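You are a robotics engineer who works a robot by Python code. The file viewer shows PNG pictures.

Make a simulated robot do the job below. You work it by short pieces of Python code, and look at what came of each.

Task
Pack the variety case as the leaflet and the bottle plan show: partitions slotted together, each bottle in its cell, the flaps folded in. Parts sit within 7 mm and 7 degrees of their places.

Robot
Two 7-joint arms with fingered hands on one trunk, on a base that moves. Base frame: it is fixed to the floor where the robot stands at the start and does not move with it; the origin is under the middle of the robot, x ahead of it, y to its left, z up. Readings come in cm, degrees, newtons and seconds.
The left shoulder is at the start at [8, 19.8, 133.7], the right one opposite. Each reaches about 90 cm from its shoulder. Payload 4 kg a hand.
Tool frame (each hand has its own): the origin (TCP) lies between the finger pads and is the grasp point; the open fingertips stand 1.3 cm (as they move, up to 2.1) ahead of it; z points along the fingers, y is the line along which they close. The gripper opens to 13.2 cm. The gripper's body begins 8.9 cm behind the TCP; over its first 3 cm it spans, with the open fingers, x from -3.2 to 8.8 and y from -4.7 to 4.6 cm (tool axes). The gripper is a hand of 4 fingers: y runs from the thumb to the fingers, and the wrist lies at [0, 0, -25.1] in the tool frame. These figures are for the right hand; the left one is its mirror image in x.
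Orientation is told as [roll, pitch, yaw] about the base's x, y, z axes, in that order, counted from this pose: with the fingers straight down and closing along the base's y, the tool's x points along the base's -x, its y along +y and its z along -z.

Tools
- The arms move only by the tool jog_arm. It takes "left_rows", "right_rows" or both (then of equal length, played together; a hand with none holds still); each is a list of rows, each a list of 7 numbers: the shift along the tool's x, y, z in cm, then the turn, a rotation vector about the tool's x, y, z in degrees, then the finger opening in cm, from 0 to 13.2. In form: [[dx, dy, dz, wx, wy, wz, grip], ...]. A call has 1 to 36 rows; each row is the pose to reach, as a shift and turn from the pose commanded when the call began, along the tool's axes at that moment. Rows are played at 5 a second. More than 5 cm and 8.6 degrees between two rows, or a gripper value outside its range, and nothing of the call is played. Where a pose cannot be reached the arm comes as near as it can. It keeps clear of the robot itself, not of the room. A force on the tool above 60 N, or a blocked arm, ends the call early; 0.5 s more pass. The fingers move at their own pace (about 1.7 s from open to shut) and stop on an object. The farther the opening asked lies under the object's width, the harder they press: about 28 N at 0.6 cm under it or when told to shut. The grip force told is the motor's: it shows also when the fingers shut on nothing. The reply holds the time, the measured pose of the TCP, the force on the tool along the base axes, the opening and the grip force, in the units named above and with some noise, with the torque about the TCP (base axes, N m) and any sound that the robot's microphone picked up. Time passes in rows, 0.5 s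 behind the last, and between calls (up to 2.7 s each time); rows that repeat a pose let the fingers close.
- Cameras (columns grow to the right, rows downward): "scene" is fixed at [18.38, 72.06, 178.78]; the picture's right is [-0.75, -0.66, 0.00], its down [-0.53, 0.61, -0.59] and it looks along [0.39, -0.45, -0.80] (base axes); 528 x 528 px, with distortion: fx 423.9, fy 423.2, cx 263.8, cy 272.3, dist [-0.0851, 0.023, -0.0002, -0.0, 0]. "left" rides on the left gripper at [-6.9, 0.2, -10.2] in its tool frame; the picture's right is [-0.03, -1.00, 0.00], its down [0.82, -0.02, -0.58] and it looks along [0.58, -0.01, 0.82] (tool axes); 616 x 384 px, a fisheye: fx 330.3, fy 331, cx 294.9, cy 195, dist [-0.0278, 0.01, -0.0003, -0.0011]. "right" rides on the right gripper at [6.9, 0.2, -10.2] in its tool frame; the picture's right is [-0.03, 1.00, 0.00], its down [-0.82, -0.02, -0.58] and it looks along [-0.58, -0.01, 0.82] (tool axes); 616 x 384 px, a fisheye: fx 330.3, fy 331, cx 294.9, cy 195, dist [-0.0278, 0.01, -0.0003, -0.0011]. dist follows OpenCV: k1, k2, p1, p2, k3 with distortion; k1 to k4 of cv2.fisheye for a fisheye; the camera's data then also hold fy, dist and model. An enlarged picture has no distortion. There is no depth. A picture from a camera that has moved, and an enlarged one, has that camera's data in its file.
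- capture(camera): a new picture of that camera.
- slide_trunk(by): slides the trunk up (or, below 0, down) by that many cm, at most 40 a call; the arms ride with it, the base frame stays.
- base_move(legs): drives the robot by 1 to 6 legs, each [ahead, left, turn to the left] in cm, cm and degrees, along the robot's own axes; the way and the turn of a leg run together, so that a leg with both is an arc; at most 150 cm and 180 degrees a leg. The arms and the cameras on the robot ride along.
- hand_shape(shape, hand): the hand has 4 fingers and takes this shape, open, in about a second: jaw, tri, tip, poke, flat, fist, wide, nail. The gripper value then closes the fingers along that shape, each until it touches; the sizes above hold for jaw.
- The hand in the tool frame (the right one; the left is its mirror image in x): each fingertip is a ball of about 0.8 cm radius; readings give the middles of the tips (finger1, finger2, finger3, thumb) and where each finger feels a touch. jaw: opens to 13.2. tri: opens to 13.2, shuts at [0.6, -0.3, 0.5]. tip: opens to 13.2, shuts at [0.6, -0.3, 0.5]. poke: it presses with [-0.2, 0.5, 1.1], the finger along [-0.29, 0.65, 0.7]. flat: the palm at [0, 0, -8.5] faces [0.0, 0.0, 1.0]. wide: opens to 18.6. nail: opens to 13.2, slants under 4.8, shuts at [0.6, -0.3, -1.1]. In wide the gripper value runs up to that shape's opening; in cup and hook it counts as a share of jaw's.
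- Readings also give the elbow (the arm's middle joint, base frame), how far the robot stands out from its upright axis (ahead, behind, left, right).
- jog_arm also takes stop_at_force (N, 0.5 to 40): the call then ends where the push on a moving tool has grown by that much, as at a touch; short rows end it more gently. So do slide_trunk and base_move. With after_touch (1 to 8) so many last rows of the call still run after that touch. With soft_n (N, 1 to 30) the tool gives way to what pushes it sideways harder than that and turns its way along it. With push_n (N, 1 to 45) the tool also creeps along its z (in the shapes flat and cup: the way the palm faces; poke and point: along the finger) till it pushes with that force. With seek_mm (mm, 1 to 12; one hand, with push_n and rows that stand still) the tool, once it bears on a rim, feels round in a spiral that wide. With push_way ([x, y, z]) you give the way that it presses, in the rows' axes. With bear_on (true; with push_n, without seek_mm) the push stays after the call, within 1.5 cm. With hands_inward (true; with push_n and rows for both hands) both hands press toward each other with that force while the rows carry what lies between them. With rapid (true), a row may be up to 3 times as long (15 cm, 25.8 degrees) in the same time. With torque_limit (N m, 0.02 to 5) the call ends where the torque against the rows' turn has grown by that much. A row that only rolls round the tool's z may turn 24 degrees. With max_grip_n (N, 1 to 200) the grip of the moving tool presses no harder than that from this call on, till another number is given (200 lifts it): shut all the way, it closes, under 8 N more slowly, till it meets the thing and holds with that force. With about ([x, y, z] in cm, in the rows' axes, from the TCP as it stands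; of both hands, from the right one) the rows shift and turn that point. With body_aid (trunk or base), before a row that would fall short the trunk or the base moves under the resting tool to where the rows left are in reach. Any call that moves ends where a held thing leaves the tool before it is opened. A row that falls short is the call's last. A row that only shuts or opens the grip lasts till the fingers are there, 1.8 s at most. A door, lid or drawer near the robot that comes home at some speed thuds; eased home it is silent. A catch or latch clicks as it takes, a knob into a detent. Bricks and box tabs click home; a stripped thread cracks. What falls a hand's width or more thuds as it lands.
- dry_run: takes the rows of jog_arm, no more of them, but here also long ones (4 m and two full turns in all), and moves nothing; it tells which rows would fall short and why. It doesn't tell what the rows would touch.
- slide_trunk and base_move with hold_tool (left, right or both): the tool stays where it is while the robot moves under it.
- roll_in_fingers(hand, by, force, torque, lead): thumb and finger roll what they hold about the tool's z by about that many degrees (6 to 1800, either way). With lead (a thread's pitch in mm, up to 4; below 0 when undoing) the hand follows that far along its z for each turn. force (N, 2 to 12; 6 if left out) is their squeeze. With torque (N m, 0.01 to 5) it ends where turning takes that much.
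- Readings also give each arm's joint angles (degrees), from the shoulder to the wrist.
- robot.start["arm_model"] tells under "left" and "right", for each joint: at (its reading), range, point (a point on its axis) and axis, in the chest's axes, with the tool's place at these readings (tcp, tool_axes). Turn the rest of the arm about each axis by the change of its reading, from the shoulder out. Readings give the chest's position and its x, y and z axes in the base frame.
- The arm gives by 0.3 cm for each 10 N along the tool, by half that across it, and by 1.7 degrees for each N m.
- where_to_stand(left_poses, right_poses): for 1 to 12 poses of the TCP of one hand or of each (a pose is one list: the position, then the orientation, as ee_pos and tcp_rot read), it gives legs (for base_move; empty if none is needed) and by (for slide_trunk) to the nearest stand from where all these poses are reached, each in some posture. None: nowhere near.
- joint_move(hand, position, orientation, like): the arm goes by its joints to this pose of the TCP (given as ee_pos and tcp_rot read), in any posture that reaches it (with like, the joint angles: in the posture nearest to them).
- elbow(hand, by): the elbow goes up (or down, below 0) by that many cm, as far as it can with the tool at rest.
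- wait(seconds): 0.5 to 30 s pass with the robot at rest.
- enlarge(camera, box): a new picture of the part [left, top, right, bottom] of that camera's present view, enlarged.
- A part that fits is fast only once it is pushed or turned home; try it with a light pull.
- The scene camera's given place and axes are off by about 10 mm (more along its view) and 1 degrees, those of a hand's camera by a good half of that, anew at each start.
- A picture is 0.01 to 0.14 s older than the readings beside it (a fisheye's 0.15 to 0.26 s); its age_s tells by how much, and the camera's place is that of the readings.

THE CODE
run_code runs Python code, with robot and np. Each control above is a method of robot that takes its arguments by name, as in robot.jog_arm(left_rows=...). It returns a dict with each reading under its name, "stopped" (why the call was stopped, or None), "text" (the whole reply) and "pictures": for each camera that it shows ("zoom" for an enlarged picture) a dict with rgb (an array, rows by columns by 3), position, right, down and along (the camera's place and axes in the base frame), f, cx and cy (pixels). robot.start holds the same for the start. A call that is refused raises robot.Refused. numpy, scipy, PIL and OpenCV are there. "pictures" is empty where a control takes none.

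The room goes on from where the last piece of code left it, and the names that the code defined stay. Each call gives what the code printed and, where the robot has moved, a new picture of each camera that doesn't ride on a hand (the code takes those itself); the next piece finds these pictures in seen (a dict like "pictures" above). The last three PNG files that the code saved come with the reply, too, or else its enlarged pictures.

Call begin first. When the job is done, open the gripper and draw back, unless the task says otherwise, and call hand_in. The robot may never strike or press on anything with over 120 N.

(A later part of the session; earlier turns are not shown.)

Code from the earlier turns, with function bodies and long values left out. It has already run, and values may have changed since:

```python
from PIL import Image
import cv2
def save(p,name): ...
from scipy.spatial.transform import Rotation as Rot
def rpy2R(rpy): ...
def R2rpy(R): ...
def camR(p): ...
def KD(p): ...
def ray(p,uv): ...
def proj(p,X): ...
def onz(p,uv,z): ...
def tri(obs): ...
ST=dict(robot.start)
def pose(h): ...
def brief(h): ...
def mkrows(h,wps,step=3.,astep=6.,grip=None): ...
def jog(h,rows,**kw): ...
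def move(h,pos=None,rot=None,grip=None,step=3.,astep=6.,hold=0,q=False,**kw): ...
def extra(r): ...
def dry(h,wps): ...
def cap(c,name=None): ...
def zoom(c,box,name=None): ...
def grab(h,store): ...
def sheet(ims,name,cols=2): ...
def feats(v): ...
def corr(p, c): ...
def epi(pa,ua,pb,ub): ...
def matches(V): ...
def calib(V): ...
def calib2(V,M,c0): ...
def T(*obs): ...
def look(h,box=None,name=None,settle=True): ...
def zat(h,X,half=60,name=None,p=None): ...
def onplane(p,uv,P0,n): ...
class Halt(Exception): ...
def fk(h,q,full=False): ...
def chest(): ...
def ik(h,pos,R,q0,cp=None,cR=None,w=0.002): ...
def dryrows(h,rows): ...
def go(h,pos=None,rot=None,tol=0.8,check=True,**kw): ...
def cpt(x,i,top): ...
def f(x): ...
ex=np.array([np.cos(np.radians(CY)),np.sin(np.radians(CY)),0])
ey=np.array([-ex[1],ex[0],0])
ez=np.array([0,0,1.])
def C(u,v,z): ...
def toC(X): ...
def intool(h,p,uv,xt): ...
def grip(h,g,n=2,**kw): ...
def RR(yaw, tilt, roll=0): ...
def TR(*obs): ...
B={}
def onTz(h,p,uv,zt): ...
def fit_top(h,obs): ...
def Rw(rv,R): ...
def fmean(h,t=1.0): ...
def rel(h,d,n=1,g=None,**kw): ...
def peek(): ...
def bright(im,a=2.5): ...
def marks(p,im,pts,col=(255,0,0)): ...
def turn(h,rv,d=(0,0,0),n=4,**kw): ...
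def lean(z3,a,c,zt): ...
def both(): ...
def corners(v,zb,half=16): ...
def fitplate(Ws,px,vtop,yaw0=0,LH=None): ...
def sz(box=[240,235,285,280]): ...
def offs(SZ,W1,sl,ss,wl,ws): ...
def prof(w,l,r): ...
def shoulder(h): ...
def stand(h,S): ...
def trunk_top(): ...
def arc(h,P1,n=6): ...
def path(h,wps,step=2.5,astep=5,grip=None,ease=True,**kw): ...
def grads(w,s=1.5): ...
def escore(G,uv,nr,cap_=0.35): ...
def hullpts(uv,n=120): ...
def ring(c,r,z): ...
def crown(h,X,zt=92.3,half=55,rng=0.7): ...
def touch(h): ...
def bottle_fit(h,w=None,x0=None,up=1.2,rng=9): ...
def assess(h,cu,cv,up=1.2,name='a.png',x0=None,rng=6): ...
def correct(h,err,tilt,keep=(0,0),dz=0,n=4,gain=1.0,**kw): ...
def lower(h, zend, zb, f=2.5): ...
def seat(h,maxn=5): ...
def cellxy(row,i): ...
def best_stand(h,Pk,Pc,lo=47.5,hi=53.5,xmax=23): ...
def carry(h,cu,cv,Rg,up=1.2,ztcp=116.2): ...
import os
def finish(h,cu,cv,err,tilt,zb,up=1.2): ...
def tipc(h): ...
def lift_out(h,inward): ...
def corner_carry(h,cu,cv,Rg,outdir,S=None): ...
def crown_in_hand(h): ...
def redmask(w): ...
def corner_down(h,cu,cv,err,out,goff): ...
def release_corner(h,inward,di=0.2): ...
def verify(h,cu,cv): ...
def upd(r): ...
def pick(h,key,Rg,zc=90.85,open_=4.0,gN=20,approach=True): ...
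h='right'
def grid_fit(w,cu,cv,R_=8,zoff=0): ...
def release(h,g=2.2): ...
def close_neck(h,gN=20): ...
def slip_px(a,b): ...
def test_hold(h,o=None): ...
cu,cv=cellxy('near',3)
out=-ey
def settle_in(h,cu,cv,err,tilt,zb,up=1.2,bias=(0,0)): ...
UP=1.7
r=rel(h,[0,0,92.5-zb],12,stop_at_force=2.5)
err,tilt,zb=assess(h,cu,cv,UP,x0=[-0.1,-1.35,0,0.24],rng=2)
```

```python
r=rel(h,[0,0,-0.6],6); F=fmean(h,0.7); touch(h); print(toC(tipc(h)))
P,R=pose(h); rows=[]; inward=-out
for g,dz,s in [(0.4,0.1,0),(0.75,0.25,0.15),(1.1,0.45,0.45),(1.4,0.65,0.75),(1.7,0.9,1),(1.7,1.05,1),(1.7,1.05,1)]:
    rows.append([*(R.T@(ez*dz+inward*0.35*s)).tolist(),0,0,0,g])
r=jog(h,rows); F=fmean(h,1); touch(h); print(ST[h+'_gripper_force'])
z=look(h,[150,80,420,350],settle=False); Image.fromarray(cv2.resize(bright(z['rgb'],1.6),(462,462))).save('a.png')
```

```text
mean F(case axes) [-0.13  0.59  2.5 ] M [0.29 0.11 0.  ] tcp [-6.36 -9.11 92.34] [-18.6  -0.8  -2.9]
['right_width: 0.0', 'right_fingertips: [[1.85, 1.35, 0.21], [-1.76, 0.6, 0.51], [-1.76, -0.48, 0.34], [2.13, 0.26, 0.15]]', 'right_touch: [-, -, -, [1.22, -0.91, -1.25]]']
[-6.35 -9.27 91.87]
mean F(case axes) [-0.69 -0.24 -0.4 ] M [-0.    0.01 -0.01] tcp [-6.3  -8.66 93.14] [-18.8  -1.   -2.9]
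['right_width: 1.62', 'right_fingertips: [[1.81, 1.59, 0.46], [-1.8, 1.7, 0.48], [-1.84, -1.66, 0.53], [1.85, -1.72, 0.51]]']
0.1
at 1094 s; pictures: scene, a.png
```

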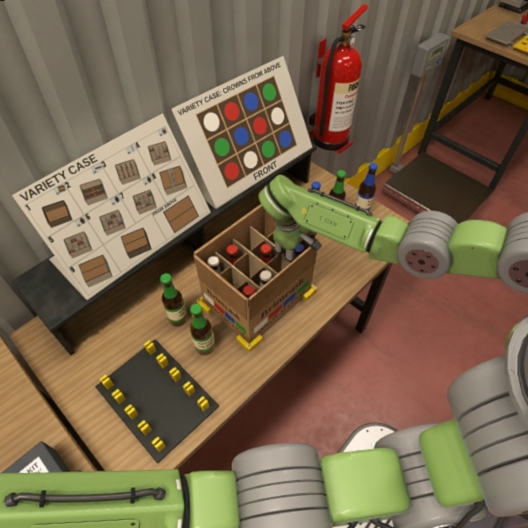

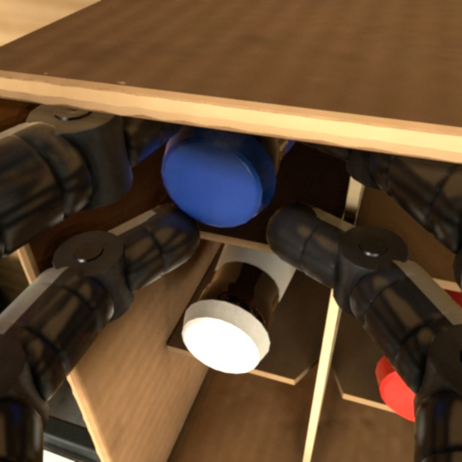

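```python
lift_out(h,-out); verify(h,cu,cv)
Rg=rpy2R([0,0,-3.36]); cu,cv=cellxy('far',2)
go(h,[55,-3,108],Rg,q=True)
trunk_top(); stand(h,[20,2])
UP=pick(h,'B_mid',Rg)
err,tilt,zb=carry(h,cu,cv,Rg,up=1.45,ztcp=116.0); os.remove('c.png')
```

```text
mean F(case axes) [-0.69 -0.14  0.3 ] M [-0.    0.02 -0.08] tcp [-6.32 -8.65 95.05] [-18.8  -1.   -2.9]
mean F(case axes) [0.59 0.23 0.4 ] M [0.03 0.01 0.  ] tcp [ -6.41  -7.77 105.1 ] [-19.   -1.1  -2.9]
crown [58.15 11.14] vs [57.85 11.07] score 0.35
in cell [0.3  0.09]
base [11.52, 21.01, 0.3] shoulder [ 19.91   1.81 143.25] None
crown [ 69.97 -12.19] vs [ 69.92 -12.19] score 0.35
crown [ 69.88 -12.19] vs [ 69.97 -12.19] score 0.35
crown [ 69.97 -12.21] vs [ 69.97 -12.19] score 0.35
crown [ 69.85 -12.19] vs [ 69.97 -12.19] score 0.35
centring [-0.12 -0.06  0.01]
pairs 0.90 1.21 w 0.0 g 13.5
pairs 1.05 1.21 w 0.0 g 14.1
pairs 1.05 1.21 w 0.0 g 13.8
pairs 1.05 1.21 w 0.0 g 14.1
Traceback (most recent call last):
  File "code154", line 5, in <module>
    UP=pick(h,'B_mid',Rg)
  File "code137", line 21, in pick
    assert close_neck(h,gN), 'fingers not shut'
           ~~~~~~~~~~^^^^^^
AssertionError: fingers not shut
at 1120 s; pictures: scene, d.png, b.png
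```

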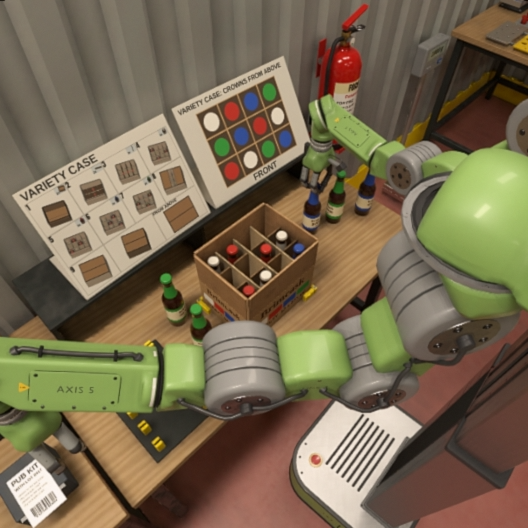

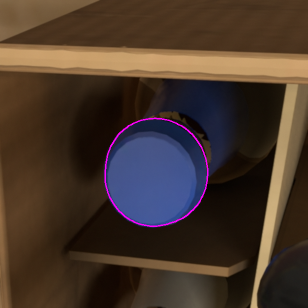

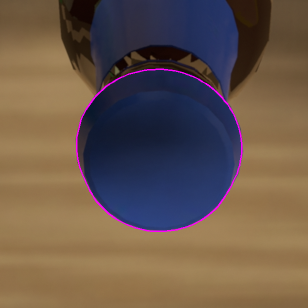

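```python
def reclose(h,gN=20,tries=3):
    for k in range(tries):
        jog(h,[[0,0,0,0,0,0,float(g)] for g in (1,2,3,3.8,3.8)]); upd(robot.wait(seconds=1.5))
        c2,o=crown(h,tipc(h),half=65,rng=0.56); e=np.r_[c2,0]-tipc(h); e[2]=0; print('off',e)
        if np.abs(e).max()>0.1: rel(h,e*0.8,2)
        if close_neck(h,gN): return True
    return False
def close_neck(h,gN=20):
    jog(h,[[0,0,0,0,0,0,0]]*3,max_grip_n=gN)
    for k in range(3):
        T_=np.array(ST[h+'_fingertips']); w1=T_[0,1]-T_[3,1]; w2=T_[1,1]-T_[2,1]
        print('pairs %.2f %.2f'%(w1,w2),'w',ST[h+'_width'],'g',ST[h+'_gripper_force'])
        if max(w1,w2)<1.45 and ST[h+'_gripper_force']>gN-2 and abs(T_[0,1]+T_[3,1])<0.7: return True
        jog(h,[[0,0,0,0,0,0,0]]*5)
    return False
assert reclose(h)
UP=test_hold(h)
err,tilt,zb=carry(h,cu,cv,Rg,up=1.45,ztcp=116.0); os.remove('c.png')
```

```text
crown [ 69.87 -11.95] vs [ 69.95 -12.16] score 0.35
off [-0.08  0.21  0.  ]
pairs 1.17 1.09 w 0.01 g 13.9
pairs 1.17 1.09 w 0.01 g 14.0
pairs 1.17 1.09 w 0.01 g 13.8
crown [ 70.03 -11.83] vs [ 69.89 -11.85] score 0.32
off [0.13 0.03 0.  ]
pairs 1.09 1.10 w 0.01 g 20.2
pairs 1.09 1.10 w 0.01 g 20.5
pairs 1.09 1.10 w 0.01 g 20.0
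crown [ 69.98 -11.64] vs [ 70.16 -11.82] score 0.33
off [-0.19  0.19  0.  ]
pairs 1.09 1.21 w 0.01 g 20.3
mean F(case axes) [-0.31  0.18 -4.7 ] M [ 0.   -0.03  0.02] tcp [  6.99 -31.7   93.26] [ 0.  -0.1 -3.2]
crown above tips 1.50 (0.15, 0.15) score 0.30
mean F(case axes) [ 0.5   0.03 -4.8 ] M [0.02 0.01 0.  ] tcp [  6.88 -31.64  93.12] [ 0.  -0.1 -3.2]
['right_width: 0.01', 'right_fingertips: [[1.74, 0.61, 0.64], [-1.83, 0.58, 0.32], [-1.86, -0.52, 0.43], [1.91, -0.33, 0.55]]']
crown above tips 1.60 (0.15, 0) score 0.30
shift px [-30  22] match 1.00
Traceback (most recent call last):
  File "code155", line 17, in <module>
    UP=test_hold(h)
  File "code145", line 14, in test_hold
    assert -6.5<F[2]<-3 and ST[h+'_width']<0.12 and u1>1.15 and abs(s[1])<16 and m>0.8, 'hold is doubtful'
           ^^^^^^^^^^^^^^^^^^^^^^^^^^^^^^^^^^^^^^^^^^^^^^^^^^^^^^^^^^^^^^^^^^^^^^^^^^^
AssertionError: hold is doubtful
at 1159 s; pictures: scene, b.png
```

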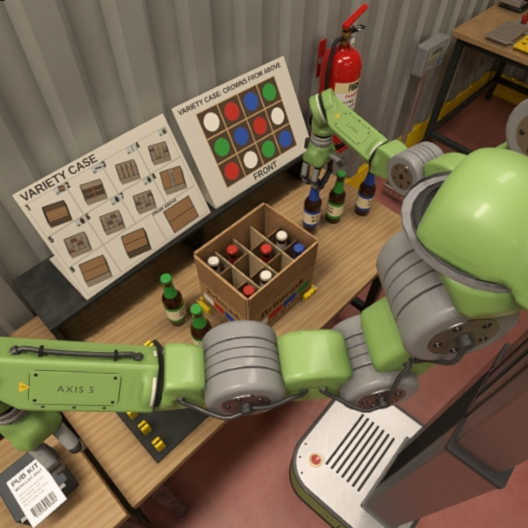

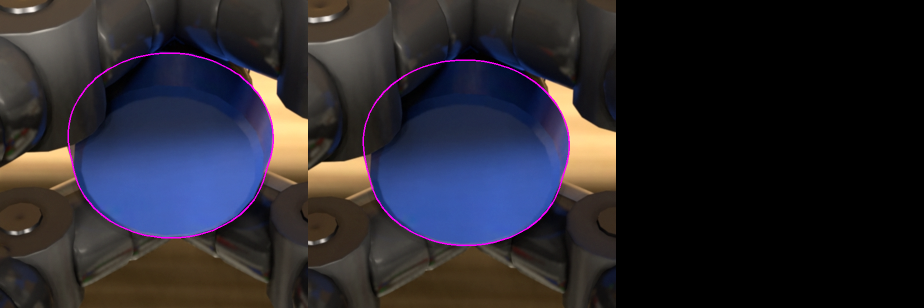

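```python
def shake(h):
    wa=zoom(h,[235,140,345,250])
    R=pose(h)[1]; row=lambda d:[*(R.T@np.array(d,float)).tolist(),0,0,0,0.]
    r=jog(h,[row([0,0,1.5]),row([0,0,0]),row([0,0,1.5]),row([0,0,0]),row([1.2,0,0]),row([0,0,0]),row([0,1.2,0]),row([0,0,0]),row([0,0,0])])
    assert not r['stopped'], r['stopped']
    F=fmean(h,4.0); touch(h); wb_=zoom(h,[235,140,345,250]); s,m=slip_px(wa,wb_); print('shift px',s,'match %.2f'%m)
    assert -6.5<F[2]<-3 and ST[h+'_width']<0.12 and abs(s[1])<10 and m>0.8, 'hold is doubtful'
def test_hold(h,o=None):
    rel(h,[0,0,1.8],10); F=fmean(h,1.0)
    assert -6.5<F[2]<-3, 'not held'
    shake(h); u1,o2=crown_in_hand(h); sheet(([o] if o is not None else [])+[o2],'b.png',2)
    assert u1>1.15
    return u1
def pick(h,key,Rg,zc=90.85,open_=4.0,gN=20,approach=True):
    X=B[key]; off=-Rg@np.array([0,0,0.5])
    if approach:
        path(h,[(np.r_[X[:2],103.]+off,Rg)],step=3,astep=7,grip=open_)
        go(h,np.r_[X[:2],96.5]+off,Rg,q=True)
    upd(robot.wait(seconds=0.5))
    c,o=crown(h,X); Image.fromarray(o).save('b.png')
    assert np.linalg.norm(c-X[:2])<0.7
    go(h,np.r_[c,zc]+off,Rg,step=1,stop_at_force=4,q=True)
    for k in range(3):
        upd(robot.wait(seconds=0.5)); c2,o=crown(h,c,half=65,rng=0.42); e=np.r_[(c+c2)/2,zc]-tipc(h)
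        if np.abs(e).max()<0.13: break
        rel(h,e,2)
    assert close_neck(h,gN) or reclose(h,gN), 'fingers not shut'
    return test_hold(h,o)
shake(h)
err,tilt,zb=carry(h,cu,cv,Rg,up=1.45,ztcp=116.0); os.remove('c.png')
```

```text
mean F(case axes) [ 0.36  0.62 -5.  ] M [-0.02  0.01 -0.02] tcp [  6.95 -31.5   93.02] [ 0.  -0.1 -3.2]
['right_width: 0.01', 'right_fingertips: [[1.74, 0.61, 0.64], [-1.83, 0.58, 0.32], [-1.86, -0.52, 0.43], [1.91, -0.33, 0.55]]']
shift px [-1 -1] match 1.00
right pos [ 70.25  16.56 115.98] rot [-0.2 -0.1 -3.2] F [ 0.2  0.4 -5. ] M [0.01 0.01 0.  ] w 0.01 g 19.8 J [-16, 22, 72, 20, 118, 150, 48] stop None t 1173.3
bottle: base-top [0.61 0.18] top offset [-0.12 -0.04] base (case) [ 6.16 -3.23 96.91] score 0.55
grid offset [-0.08  0.06] score [0.35 0.35]
base error [-0.14 -0.09] base z 96.91 tilt [0.61 0.18]
bottle: base-top [-0.05  0.14] top offset [-0.03  0.  ] base (case) [ 5.88 -3.04 92.29] score 0.57
grid offset [-0.1   0.06] score [0.22 0.29]
base error [-0.4  0.1] base z 92.29 tilt [-0.05  0.14]
at 1178 s; pictures: scene, a.png
```

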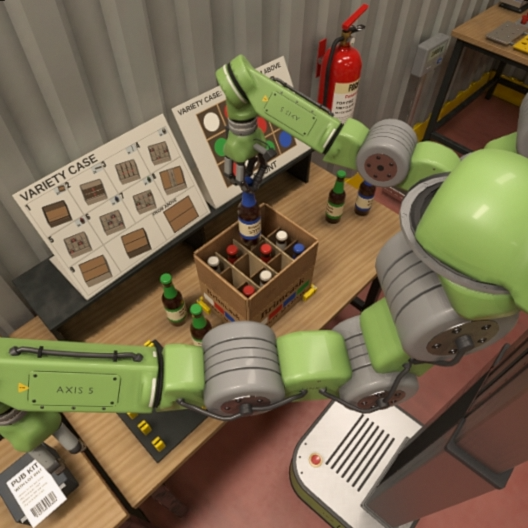

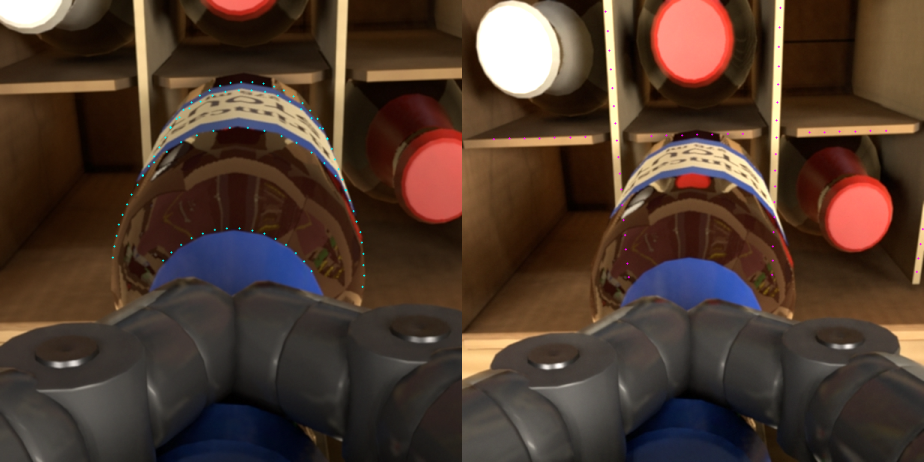

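```python
def finish(h,cu,cv,err,tilt,zb,up=1.45,bias=(0,0)):
    err,tilt,zb=settle_in(h,cu,cv,err,tilt,zb,up,bias)
    zend=pose(h)[0][2]-(zb-72.9)
    ok=lower(h,zend,zb); assert ok and abs(pose(h)[0][2]-zend)<1.0, 'not down'
    seat(h); release(h); verify(h,cu,cv)
finish(h,cu,cv,err,tilt,zb,bias=(0.15,0))
cu,cv=cellxy('mid',1)
go(h,[66,-5,108],Rg,q=True)
trunk_top(); stand(h,best_stand(h,B['B_end'],C(cu,cv,0)))
UP=pick(h,'B_end',Rg)
err,tilt,zb=carry(h,cu,cv,Rg,up=1.45,ztcp=116.0); os.remove('c.png')
```

```text
bottle: base-top [-0.39 -0.1 ] top offset [0. 0.] base (case) [ 6.12 -3.25 92.25] score 0.56
grid offset [-0.1   0.02] score [0.32 0.3 ]
base error [-0.16 -0.07] base z 92.25 tilt [-0.39 -0.1 ]
bottle: base-top [-0.28 -0.05] top offset [ 0.03 -0.02] base (case) [ 6.37 -3.19 92.39] score 0.54
grid offset [-0.1   0.06] score [0.37 0.31]
base error [ 0.09 -0.05] base z 92.39 tilt [-0.28 -0.05]
mean F(case axes) [-0.19 -0.11 -4.4 ] M [-0.01 -0.02  0.02] tcp [ 6.63 -3.06 93.44] [-0.7  1.4 -3.4]
right joints allow a turn about the tool's z of: [100.0, -250.0]
stops so far: 2
stopped in row 12 (right hand): the force on the tool changed by as much as was asked; the commanded pose now lies on the row's line, as far along as the tool got
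mean F(case axes) [-0.91  0.15 -4.7 ] M [-0.01 -0.    0.02] tcp [ 6.61 -3.07 92.18] [-0.8  1.3 -3.5]
seated z 91.99 F -1.4
mean F(case axes) [-1.43 -1.19  1.9 ] M [-0.03 -0.06  0.04] tcp [ 6.74 -3.21 91.94] [-0.7  1.2 -3.3]
mean F(case axes) [-0.66 -0.64 -0.7 ] M [ 0.01  0.02 -0.02] tcp [ 6.69 -3.19 94.92] [-0.8  1.4 -3.5]
crown [71.13 16.69] vs [70.96 16.66] score 0.35
in cell [0.17 0.04]
stand [19.5  1.5] [53.4 50.5]
base [11.56, 21.0, 0.5] shoulder [ 19.4    1.41 143.34] None
crown [ 61.73 -31.42] vs [ 61.55 -31.4 ] score 0.35
crown [ 61.64 -31.36] vs [ 61.73 -31.42] score 0.35
crown [ 61.66 -31.34] vs [ 61.73 -31.42] score 0.35
pairs 2.44 1.65 w 0.59 g 14.2
pairs 0.91 0.98 w 0.02 g 20.6
mean F(case axes) [-0.11  0.09 -5.2 ] M [0.01 0.04 0.04] tcp [ -0.07 -51.76  93.07] [ 0.2  0.1 -3.2]
mean F(case axes) [-1.03  0.44 -4.9 ] M [-0.01 -0.01  0.01] tcp [ -0.06 -51.73  93.12] [ 0.2  0.1 -3.2]
['right_width: 0.02', 'right_fingertips: [[1.72, 0.46, 0.42], [-1.81, 0.52, 0.54], [-1.91, -0.49, 0.53], [1.93, -0.45, 0.52]]']
shift px [ 1 -1] match 0.99
crown above tips 1.35 (0.15, 0) score 0.31
right pos [ 65.07  23.42 115.63] rot [-0.3  0.1 -3.7] F [ 0.   0.3 -2.9] M [0.   0.01 0.  ] w 0.02 g 19.9 J [-26, 15, 79, 20, 117, 152, 56] stop None t 1243.9
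bottle: base-top [-0.14 -0.05] top offset [ 0.04 -0.04] base (case) [ 0.01  3.1  96.55] score 0.57
grid offset [ 0.02 -0.1 ] score [0.31 0.22]
base error [-0.01  0.  ] base z 96.55 tilt [-0.14 -0.05]
bottle: base-top [ 0.33 -0.09] top offset [-0.06  0.01] base (case) [ 0.16  3.2  92.39] score 0.56
grid offset [-0.02  0.  ] score [0.31 0.21]
base error [0.18 0.  ] base z 92.39 tilt [ 0.33 -0.09]
at 1248 s; pictures: scene, d.png, b.png, a.png
```

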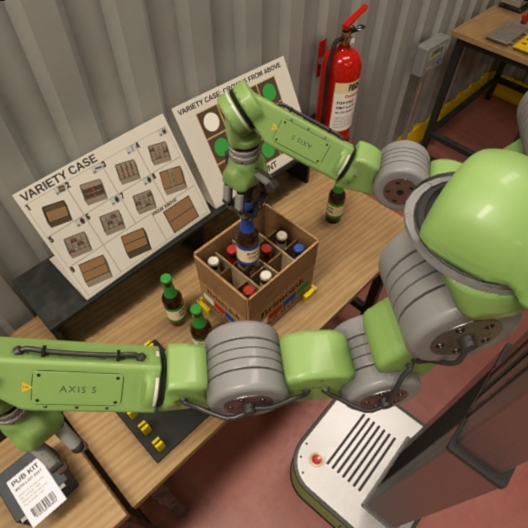

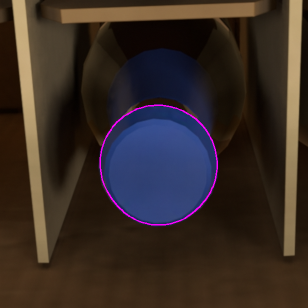

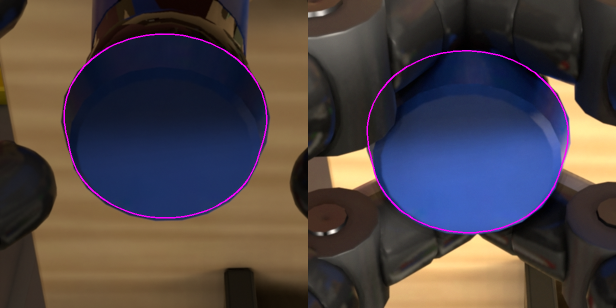

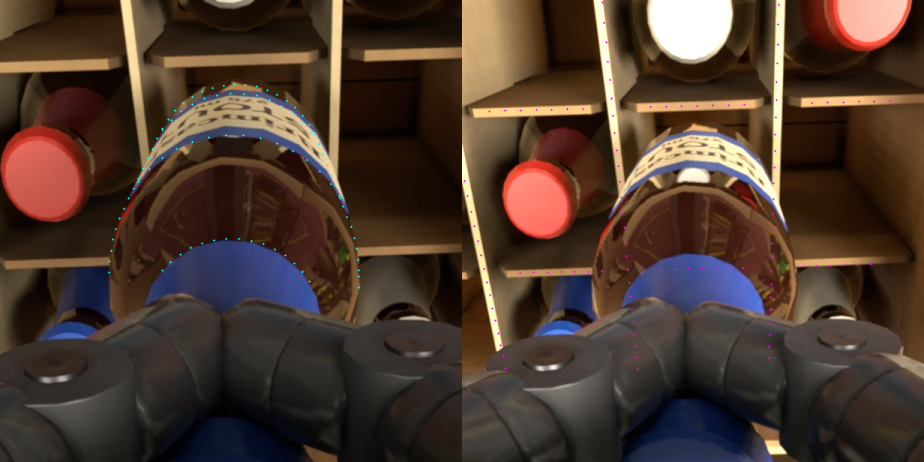

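```python
finish(h,cu,cv,err,tilt,zb); os.remove('a.png')
cu,cv=cellxy('far',3)
for Rg,S in ((Rw(-ey*25,rpy2R([0,0,-93.36])),[12,-4]),(Rw(-ex*25,rpy2R([0,0,176.64])),[20,4])):
  for Pz in (np.r_[B['G_r'][:2],91.2],np.r_[B['G_r'][:2],116.4],C(cu,cv,116.4),C(cu,cv,91.5)):
    q,e=ik(h,Pz,Rg,[10,10,60,30,130,140,120 if S[0]==12 else -120],np.r_[np.array(S)-[7.64,-19.64],142.7]); print(q.round(),round(e,2))
```

```text
bottle: base-top [ 0.45 -0.32] top offset [-0.04  0.04] base (case) [ 0.21  2.83 92.26] score 0.56
grid offset [ 0.08 -0.1 ] score [0.31 0.21]
base error [ 0.13 -0.27] base z 92.26 tilt [ 0.45 -0.32]
bottle: base-top [-0.2   0.21] top offset [0.01 0.01] base (case) [-0.15  3.46 92.43] score 0.57
grid offset [0. 0.] score [0.31 0.21]
base error [-0.15  0.26] base z 92.43 tilt [-0.2   0.21]
bottle: base-top [-0.17  0.01] top offset [ 0.   -0.07] base (case) [-0.12  3.18 92.49] score 0.55
grid offset [ 0.   -0.08] score [0.31 0.23]
base error [-0.12  0.06] base z 92.49 tilt [-0.17  0.01]
mean F(case axes) [-1.37 -0.58 -5.  ] M [-0.01 -0.01  0.01] tcp [ 0.01  3.09 93.41] [ 0.2  0.5 -3.7]
right joints allow a turn about the tool's z of: [90.0, -260.0]
stops so far: 2
stopped in row 12 (right hand): the force on the tool changed by as much as was asked; the commanded pose now lies on the row's line, as far along as the tool got
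mean F(case axes) [ 0.45  0.93 -4.2 ] M [ 0.   -0.04  0.01] tcp [ 0.01  3.02 92.39] [ 0.2  0.5 -3.7]
seated z 92.04 F 2.1
mean F(case axes) [ 0.29  0.12 -0.3 ] M [-0.    0.05  0.01] tcp [-0.06  3.17 92.45] [ 0.3  0.5 -3.6]
mean F(case axes) [ 0.21 -0.19 -0.4 ] M [-0.    0.02 -0.01] tcp [-0.04  3.08 94.85] [ 0.3  0.5 -3.6]
crown [64.99 23.37] vs [64.96 23.42] score 0.35
in cell [ 0.03 -0.05]
[ 21.  11.  28.  54. 164.  83. 138.] 0.0
[ 21.  10.  64.  49. 144. 124. 122.] 0.0
[-17.  18.  57.  47. 129. 122. 156.] 0.0
[-16.  35. -12.  74. 147.  88. 172.] 1.48
[  17.   13.   42.   30.  126.   96. -130.] 0.0
[  17.   13.   81.   18.  107.  131. -160.] 0.0
[ -18.   28.   75.    2.   96.  147. -136.] 0.0
[ -18.   29.   30.   23.  121.  111. -103.] 0.0
at 1284 s; pictures: scene, d.png
```

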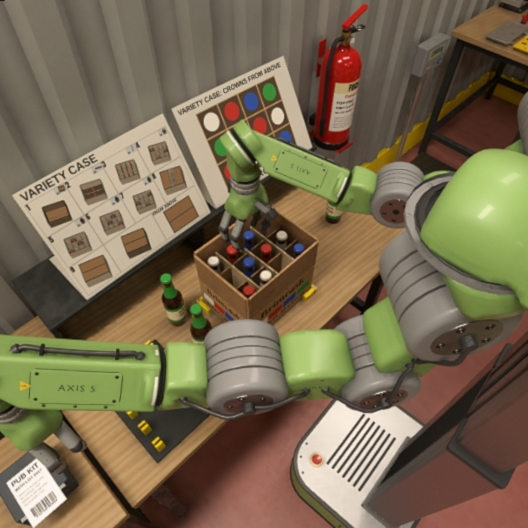

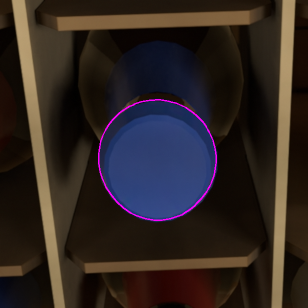

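```python
Rg=rpy2R([0,0,-3.36]); cu,cv=cellxy('near',2)
go(h,[66,-5,108],Rg,q=True)
trunk_top(); stand(h,best_stand(h,B['G_r'],C(cu,cv,0),lo=46.5,hi=54))
UP=pick(h,'G_r',Rg)
err,tilt,zb=carry(h,cu,cv,Rg,up=1.45,ztcp=116.0); os.remove('c.png')
```

```text
stand [16.5 -3.5] [53.7 46.7]
base [8.69, 16.11, -0.0] shoulder [ 15.89  -4.03 143.27] None
crown [ 67.22 -21.37] vs [ 67.09 -21.47] score 0.35
crown [ 67.22 -21.57] vs [ 67.22 -21.37] score 0.33
crown [ 67.22 -21.51] vs [ 67.22 -21.37] score 0.35
pairs 1.28 0.99 w 0.0 g 14.6
pairs 1.28 0.99 w 0.0 g 14.3
pairs 1.28 0.99 w 0.0 g 13.6
crown [ 67.17 -21.53] vs [ 67.17 -21.43] score 0.35
off [ 0.  -0.1  0. ]
pairs 0.90 1.01 w 0.0 g 20.1
mean F(case axes) [-0.81  0.15 -4.6 ] M [ 0.04 -0.02  0.01] tcp [  4.83 -41.68  93.13] [ 0.   0.2 -3.5]
mean F(case axes) [ 0.66  0.74 -4.3 ] M [0.01 0.   0.  ] tcp [  4.76 -41.58  93.32] [ 0.   0.2 -3.5]
['right_width: 0.0', 'right_fingertips: [[1.81, 0.44, 0.47], [-1.85, 0.46, 0.43], [-1.74, -0.55, 0.45], [1.92, -0.46, 0.54]]']
shift px [ 0 -1] match 0.99
crown above tips 1.45 (0, 0) score 0.30
right pos [ 58.83  17.41 116.02] rot [ 0.   0.2 -3.5] F [ 0.1  0.5 -5.5] M [ 0.03  0.   -0.02] w 0.0 g 19.3 J [-26, 5, 87, 24, 111, 158, 51] stop None t 1328.0
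bottle: base-top [ 0.17 -0.09] top offset [-0.03 -0.03] base (case) [-5.62 -3.28 96.99] score 0.52
grid offset [0.04 0.  ] score [0.14 0.24]
base error [ 0.72 -0.08] base z 96.99 tilt [ 0.17 -0.09]
bottle: base-top [-0.18  0.04] top offset [ 0.08 -0.07] base (case) [-5.88 -3.26 92.25] score 0.57
grid offset [0.16 0.  ] score [0.13 0.18]
base error [ 0.34 -0.06] base z 92.25 tilt [-0.18  0.04]
at 1333 s; pictures: scene, b.png, a.png
```

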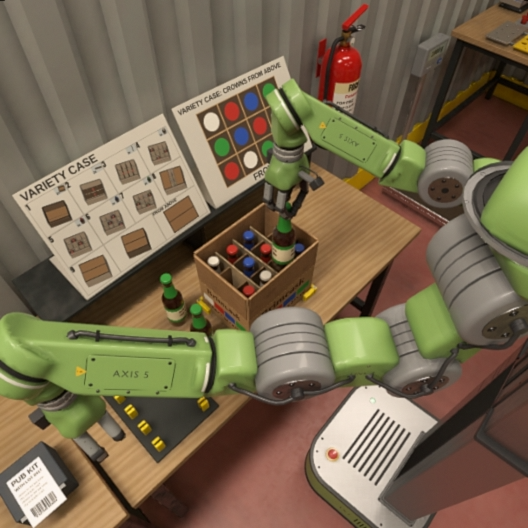

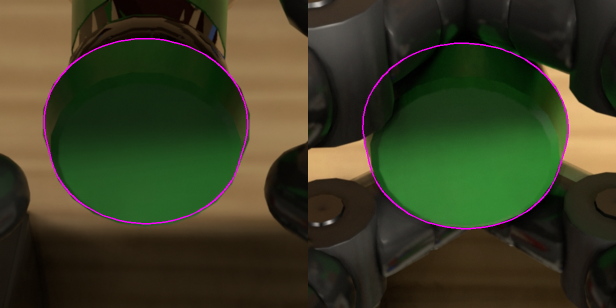

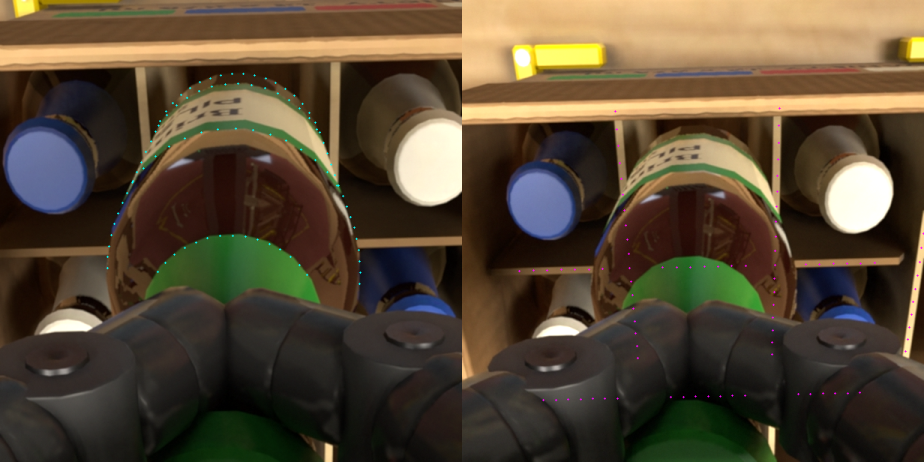

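```python
print(h,cu,cv,err,tilt,zb)
finish(h,cu,cv,err,tilt,zb)
```

```text
right -6.38 -3.2 [ 0.34 -0.06] [-0.18  0.04] 92.25090671172765
bottle: base-top [ 0.08 -0.09] top offset [-0.04 -0.03] base (case) [-6.07 -3.28 92.19] score 0.57
grid offset [ 0.14 -0.04] score [0.14 0.16]
base error [ 0.17 -0.04] base z 92.19 tilt [ 0.08 -0.09]
mean F(case axes) [-0.09 -0.11 -3.9 ] M [ 0.   -0.04  0.01] tcp [-6.35 -3.16 93.48] [ 0.2 -0.1 -3.4]
right joints allow a turn about the tool's z of: [90.0, -260.0]
stops so far: 2
stopped in row 12 (right hand): the force on the tool changed by as much as was asked; the commanded pose now lies on the row's line, as far along as the tool got
mean F(case axes) [ 1.19  0.27 -3.7 ] M [0.   0.   0.01] tcp [-6.31 -3.19 92.23] [ 0.2 -0.1 -3.4]
seated z 91.85 F 2.4
mean F(case axes) [0.58 0.33 0.6 ] M [0.02 0.   0.03] tcp [-6.18 -2.97 92.47] [ 0.2 -0.1 -3.4]
mean F(case axes) [-0.82  0.35  0.2 ] M [0.02 0.   0.01] tcp [-6.2  -3.04 94.68] [ 0.2 -0.1 -3.4]
crown [58.62 17.48] vs [58.22 17.41] score 0.34
in cell [0.39 0.1 ]
at 1364 s; pictures: scene, a.png, d.png
```

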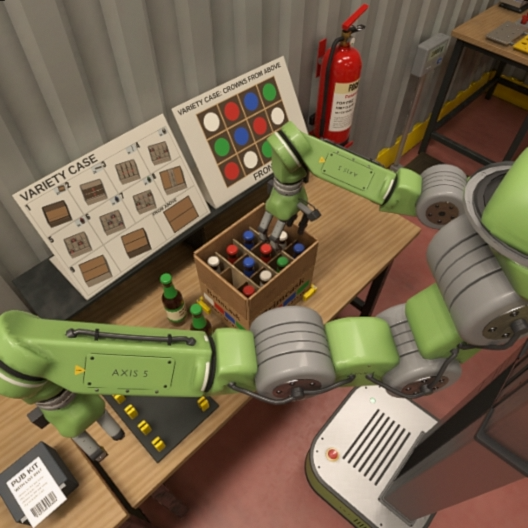

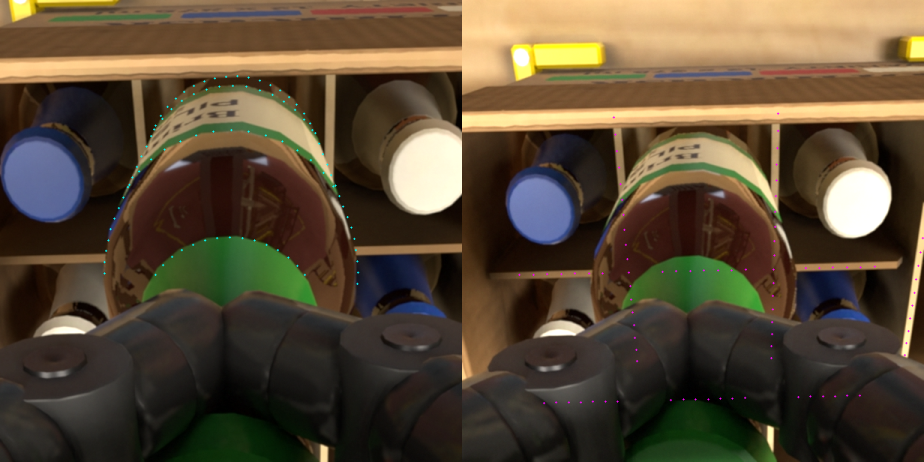

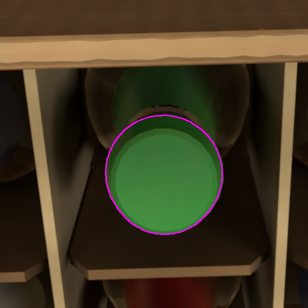

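```python
brief('left'); brief('right')
print(B, UP)
```

```text
left pos [ 50.68  73.97 112.36] rot [  0.    0.  -93.3] F [ 0.2  0.2 -0.8] M [0.   0.02 0.  ] w 5.91 g 0.0 J [48, 14, 75, 21, 56, -143, 5] stop None t 1364.3
right pos [ 58.41  17.59 103.16] rot [ 0.2  0.  -3.4] F [-0.5 -0.8  0.4] M [-0.01 -0.04  0.04] w 5.86 g 0.1 J [-26, -2, 67, 42, 129, 136, 69] stop None t 1364.3
{'R_far': array([79.08,  2.81, 91.95]), 'R_near': array([59.63, -3.84, 92.25]), 'R_end': array([ 77.58, -31.85,  91.82]), 'B_mid': array([ 69.92, -12.19,  91.97]), 'B_end': array([ 61.55, -31.4 ,  92.  ]), 'B_near': array([ 47.7, -18.7,  92. ]), 'G_r': array([ 67.09, -21.47,  91.94]), 'W_mid': array([49.91, -7.56, 92.02]), 'W_end': array([ 48.53, -34.1 ,  92.  ]), 'G_far': array([77.2 , 40.75, 92.  ]), 'G_near': array([65. , 41.8, 92. ]), 'W_left': array([53.43, 41.  , 92.  ])} 1.4499999999999997
at 1364 s; pictures: none, as the robot has not moved
```

```python
h='right'
path(h,[(np.r_[pose(h)[0][:2],108],None)])
W=arc(h,[60,-16,108]); Ra=pose(h)[1]; rv=Rot.from_matrix(rpy2R([0,0,50])@Ra.T).as_rotvec()
path(h,[(p,Rot.from_rotvec(rv*(i+1)/len(W)).as_matrix()@Ra) for i,p in enumerate(W)],step=3,astep=6); brief(h)
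Image.new('RGB',(8,8)).save('a.png')
```

```text
right pos [ 60.19 -16.18 107.9 ] rot [ 0.5  0.1 50.1] F [0.7 0.1 0.8] M [0.02 0.03 0.02] w 5.86 g 0.1 J [16, -6, 90, 24, 128, 138, -28] stop None t 1368.3
at 1368 s; pictures: scene, a.png
```

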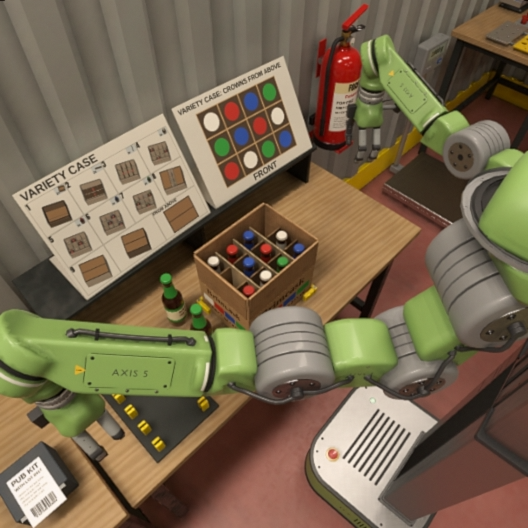

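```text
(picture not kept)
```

```python
h='left'
print(shoulder(h))
stand(h,[12.5,25])
Rg=Rw(-ey*25,rpy2R([0,0,-93.36])); out=ex
cu,cv=cellxy('far',3); print(cu,cv, Rg[:,2])
W=arc(h,[65,41.8,106]); Ra=pose(h)[1]; rv=Rot.from_matrix(Rg@Ra.T).as_rotvec()
path(h,[(p,Rot.from_rotvec(rv*(i+1)/len(W)).as_matrix()@Ra) for i,p in enumerate(W)],step=3,astep=6); brief(h)
print(pick(h,'G_near',Rg,zc=90.6))
```

```text
[ 16.43  36.18 142.54]
base [4.56, 4.93, 0.0] shoulder [ 12.24  24.57 142.62] None
6.38 -9.55 [ 0.42 -0.02 -0.91]
left pos [ 65.05  42.18 105.82] rot [ 25.1   0.1 -93. ] F [ 0.  -0.2 -0.4] M [0.01 0.02 0.03] w 5.91 g 0.0 J [23, -5, 71, 43, 43, -104, 8] stop None t 1373.3
crown [64.9  41.88] vs [65.  41.8] score 0.30
crown [64.94 41.85] vs [64.9  41.88] score 0.35
pairs 0.96 1.10 w 0.0 g 14.5
pairs 0.97 1.04 w 0.0 g 13.6
pairs 0.97 1.04 w 0.0 g 14.0
crown [65.09 41.37] vs [64.8  41.75] score 0.35
off [ 0.29 -0.38  0.  ]
pairs 1.17 1.11 w 0.01 g 20.2
mean F(case axes) [-0.06 -0.7  -4.3 ] M [ 0.03 -0.02 -0.02] tcp [-1.19 21.25 92.85] [ 24.9  -0.2 -93.2]
mean F(case axes) [ 0.37  0.52 -4.7 ] M [0.05 0.03 0.01] tcp [-1.14 21.29 92.89] [ 24.9  -0.2 -93.2]
['left_width: 0.01', 'left_fingertips: [[-1.79, 0.72, 0.63], [1.83, 0.53, 0.42], [1.87, -0.51, 0.54], [-1.99, -0.31, 0.42]]']
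shift px [ 3 -1] match 0.99
crown above tips 1.65 (0, 0) score 0.30
1.65
at 1403 s; pictures: scene, b.png
```

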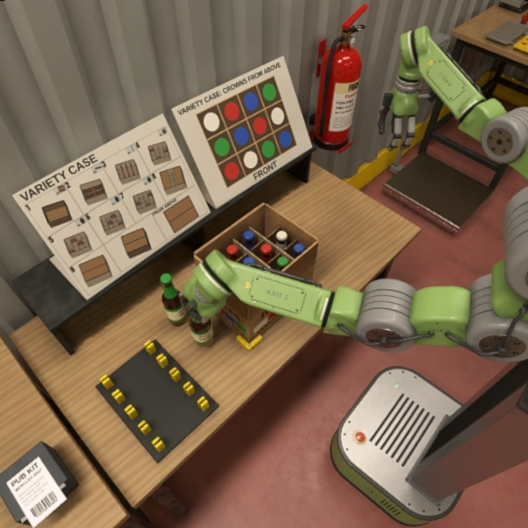

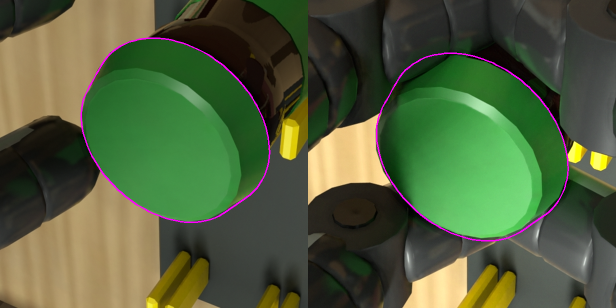

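```python
UP=1.65
err,tilt,zb=corner_carry(h,cu,cv,Rg,out)
import os
os.remove('c.png') if os.path.exists('c.png') else None
brief(h)
```

```text
left pos [ 68.38  11.18 116.56] rot [ 25.   -0.4 -93.2] F [-0.1 -0.3 -4.9] M [0.01 0.06 0.01] w 0.01 g 19.9 J [-16, 4, 84, 31, 33, -115, 50] stop None t 1410.9
bottle: base-top [ 1.53 -0.57] top offset [ 0.   -0.04] base (case) [ 5.87 -9.45 97.8 ] score 0.55
grid offset [0.06 0.18] score [0.46 0.3 ]
base error [-0.57 -0.08] base z 97.80 tilt [ 1.53 -0.57]
bottle: base-top [ 1.15 -0.07] top offset [-0.12 -0.12] base (case) [ 5.97 -9.08 92.27] score 0.53
grid offset [-0.06  0.08] score [0.4  0.13]
base error [-0.35  0.39] base z 92.27 tilt [ 1.15 -0.07]
left pos [ 68.97  11.07 111.04] rot [ 23.9   1.5 -93.4] F [ 0.3  0.3 -4.2] M [ 0.03  0.06 -0.01] w 0.01 g 19.7 J [-17, 4, 78, 32, 28, -108, 47] stop None t 1419.7
at 1420 s; pictures: scene, a.png
```

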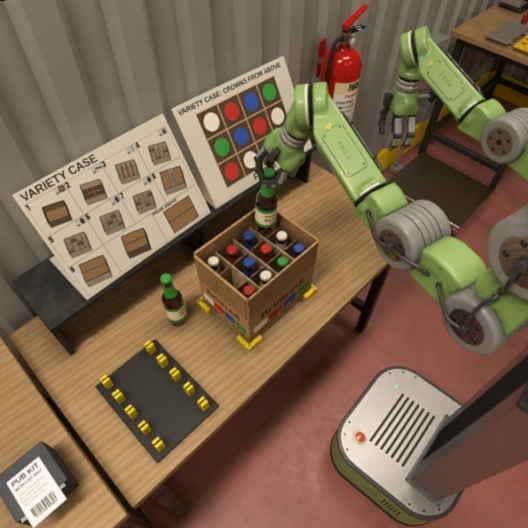

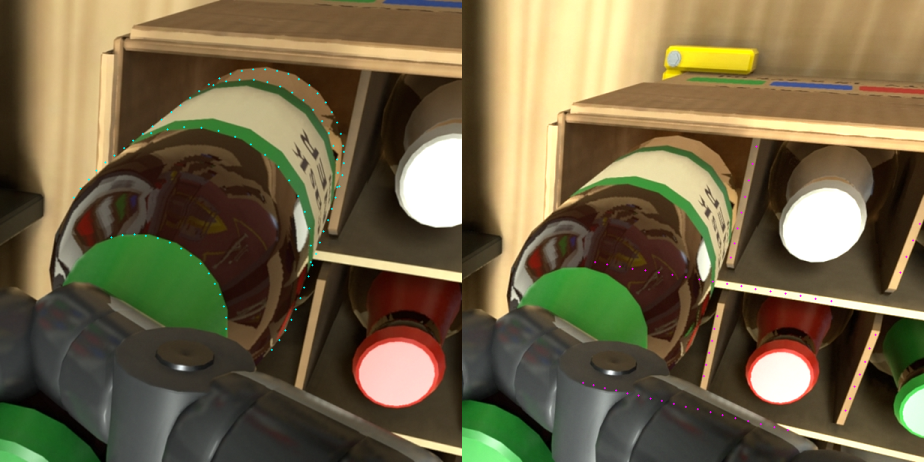

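```python
corner_down(h,cu,cv,err,out,[0,0.1])
brief(h); touch(h)
```

```text
mean F(case axes) [-0.41  0.18 -4.8 ] M [0.03 0.01 0.  ] tcp [  5.07  -9.25 107.99] [ 23.9   1.5 -93.4]
shift [ 1.   -0.27 -6.  ]
mean F(case axes) [ 0.19  0.11 -4.7 ] M [0.04 0.08 0.  ] tcp [  6.08  -9.55 101.98] [ 23.9   1.6 -93.4]
mean F(case axes) [-0.2  -0.01 -5.  ] M [0.   0.09 0.02] tcp [ 5.99 -9.33 94.58] [ 23.9   1.4 -93.3]
left joints allow a turn about the tool's z of: [210.0, -130.0]
stops so far: 2
stopped in row 16 (left hand): the force on the tool changed by as much as was asked; the commanded pose now lies on the row's line, as far along as the tool got
mean F(case axes) [-0.34  0.68 -3.7 ] M [0.01 0.08 0.  ] tcp [ 6.06 -9.4  92.22] [ 23.8   1.6 -93.3]
tips [ 6.26 -9.39 91.76]
left pos [70.27 10.49 92.22] rot [ 23.8   1.6 -93.3] F [-0.3  0.7 -3.7] M [0.01 0.08 0.  ] w 0.01 g 20.1 J [-17, 9, 52, 28, 14, -77, 37] stop None t 1438.5
['left_width: 0.01', 'left_fingertips: [[-1.79, 0.72, 0.63], [1.83, 0.53, 0.42], [1.87, -0.51, 0.54], [-1.99, -0.31, 0.42]]', 'left_touch: [-, -, [1.74, -2.84, -0.48], -]']
at 1439 s; pictures: scene, a.png
```

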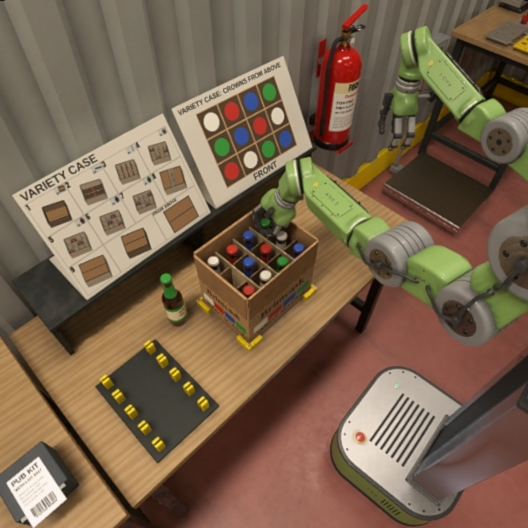

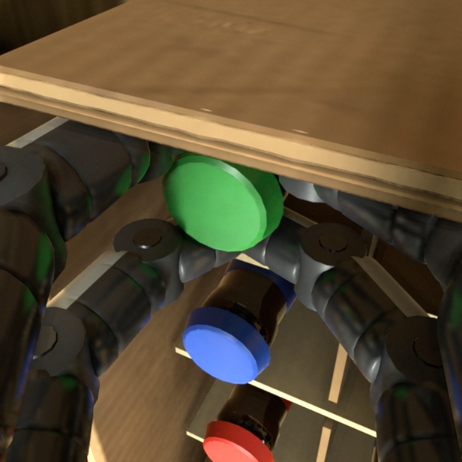

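```python
release_corner(h,-out)
verify(h,cu,cv); brief(h)
```

```text
mean F(case axes) [ 0.2   0.01 -1.  ] M [-0.04 -0.01  0.02] tcp [ 5.79 -9.42 93.17] [ 23.8   1.6 -93.3]
['left_width: 1.78', 'left_fingertips: [[-1.87, 1.57, 0.55], [1.87, 1.68, 0.54], [1.78, -1.64, 0.49], [-1.77, -1.69, 0.54]]']
mean F(case axes) [0.09 0.11 1.2 ] M [0.02 0.03 0.01] tcp [ 5.78 -9.35 95.39] [ 23.8   1.6 -93.3]
mean F(case axes) [-0.29 -0.22  0.2 ] M [-0.01 -0.03  0.02] tcp [  4.89  -9.27 105.22] [ 23.8   1.6 -93.3]
crown [70.96 10.6 ] vs [70.58 10.32] score 0.35
in cell [0.36 0.3 ]
left pos [ 69.19  10.59 105.67] rot [ 23.8   1.6 -93.3] F [-0.2  0.4 -1.4] M [ 0.    0.   -0.03] w 5.91 g 0.0 J [-17, 3, 72, 31, 24, -100, 44] stop None t 1449.8
at 1450 s; pictures: scene, d.png
```

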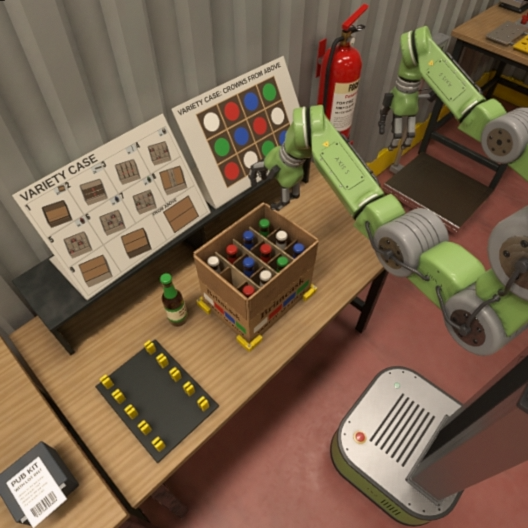

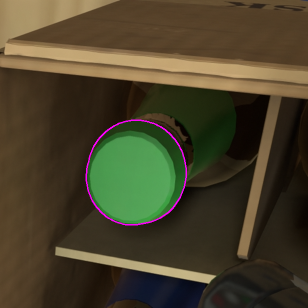

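```python
cu,cv=cellxy('mid',0); print(cu,cv)
Rg=rpy2R([0,0,-93.36])
S=best_stand(h,B['G_far'],C(cu,cv,0),lo=46,hi=55,xmax=23)
for S_ in [(22,40),(23,50),(20,45),(23,55)]:
    print(S_,[np.linalg.norm(np.array(p[:2])-S_).round(1) for p in (B['G_far'],C(cu,cv,0))])
```

```text
0.0 9.55
stand [22.5 46.5] [55. 46.]
(22, 40) [np.float64(55.2), np.float64(44.5)]
(23, 50) [np.float64(55.0), np.float64(46.9)]
(20, 45) [np.float64(57.4), np.float64(47.8)]
(23, 55) [np.float64(56.0), np.float64(49.3)]
at 1450 s; pictures: none, as the robot has not moved
```

```python
path(h,[(np.r_[66,12,108.],None),(np.r_[62,19,108.],Rg)],step=2.5,astep=6); brief(h)
stand(h,[22.5,47])
brief(h); brief('right')
print(pick(h,'G_far',Rg))
```

```text
left pos [ 62.08  19.08 108.11] rot [  0.2   0.1 -93.4] F [ 0.2 -0.8 -0.5] M [-0.01 -0.04  0.  ] w 5.91 g 0.0 J [-7, 8, 83, 15, 49, -133, 52] stop None t 1451.9
base [14.41, 27.22, 0.1] shoulder [ 22.75  47.28 141.2 ] None
left pos [ 72.2   41.27 107.95] rot [  0.   -0.1 -93.6] F [0.4 0.1 0. ] M [-0.03  0.    0.01] w 5.91 g 0.1 J [-7, 8, 83, 14, 49, -134, 53] stop None t 1454.3
right pos [ 66.53  -5.   107.72] rot [ 0.3  0.2 50.1] F [-0.5 -0.4 -0.1] M [-0.03  0.01  0.  ] w 5.86 g 0.1 J [16, -6, 91, 23, 127, 139, -30] stop None t 1454.3
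crown [77.2  40.65] vs [77.2  40.75] score 0.35
crown [77.32 40.8 ] vs [77.2  40.65] score 0.35
crown [77.14 40.65] vs [77.2  40.65] score 0.33
crown [77.26 40.83] vs [77.2  40.65] score 0.35
pairs 1.09 1.17 w 0.02 g 19.8
mean F(case axes) [-0.25  0.79 -4.6 ] M [0.04 0.02 0.02] tcp [11.08 21.37 93.25] [ -0.1   0.1 -93.5]
mean F(case axes) [ 0.09  0.21 -4.6 ] M [ 0.   -0.05 -0.01] tcp [11.05 21.27 93.2 ] [ -0.1   0.1 -93.5]
['left_width: 0.02', 'left_fingertips: [[-1.74, 0.62, 0.48], [1.83, 0.58, 0.51], [1.83, -0.33, 0.46], [-1.95, -0.29, 0.46]]']
shift px [-1 -2] match 1.00
crown above tips 1.40 (0.15, 0) score 0.28
1.4
at 1475 s; pictures: scene, b.png
```

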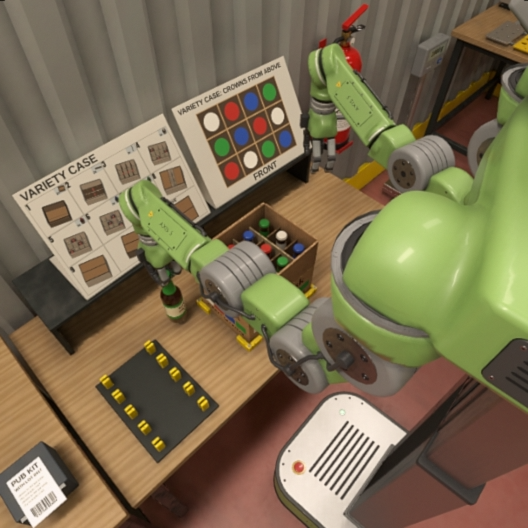

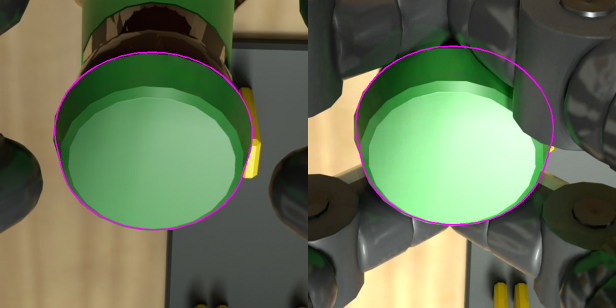

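```python
rel(h,[0,0,6],4); trunk_top(); brief(h)
err,tilt,zb=carry(h,cu,cv,Rg,up=1.45,ztcp=116.0)
os.remove('c.png') if os.path.exists('c.png') else None
```

```text
left pos [ 77.11  40.8  101.41] rot [ -0.1   0.1 -93.6] F [-0.5 -1.1 -4. ] M [ 0.03 -0.01 -0.03] w 0.02 g 20.5 J [-6, 23, 55, 18, 40, -119, 43] stop None t 1477.3
left pos [ 65.44  28.96 115.87] rot [ -0.1   0.1 -93.5] F [-0.1  0.2 -4.9] M [0.02 0.   0.  ] w 0.02 g 20.2 J [-23, 4, 95, 17, 70, -160, 90] stop None t 1483.0
bottle: base-top [-0.01 -0.22] top offset [0.04 0.  ] base (case) [ 0.17  8.42 97.02] score 0.56
grid offset [-0.08 -0.04] score [0.28 0.46]
base error [ 0.25 -1.09] base z 97.02 tilt [-0.01 -0.22]
bottle: base-top [0.03 0.02] top offset [ 0.25 -0.12] base (case) [-0.01  9.18 92.15] score 0.58
grid offset [-0.06  0.  ] score [0.31 0.47]
base error [ 0.05 -0.37] base z 92.15 tilt [0.03 0.02]
at 1488 s; pictures: scene, a.png
```

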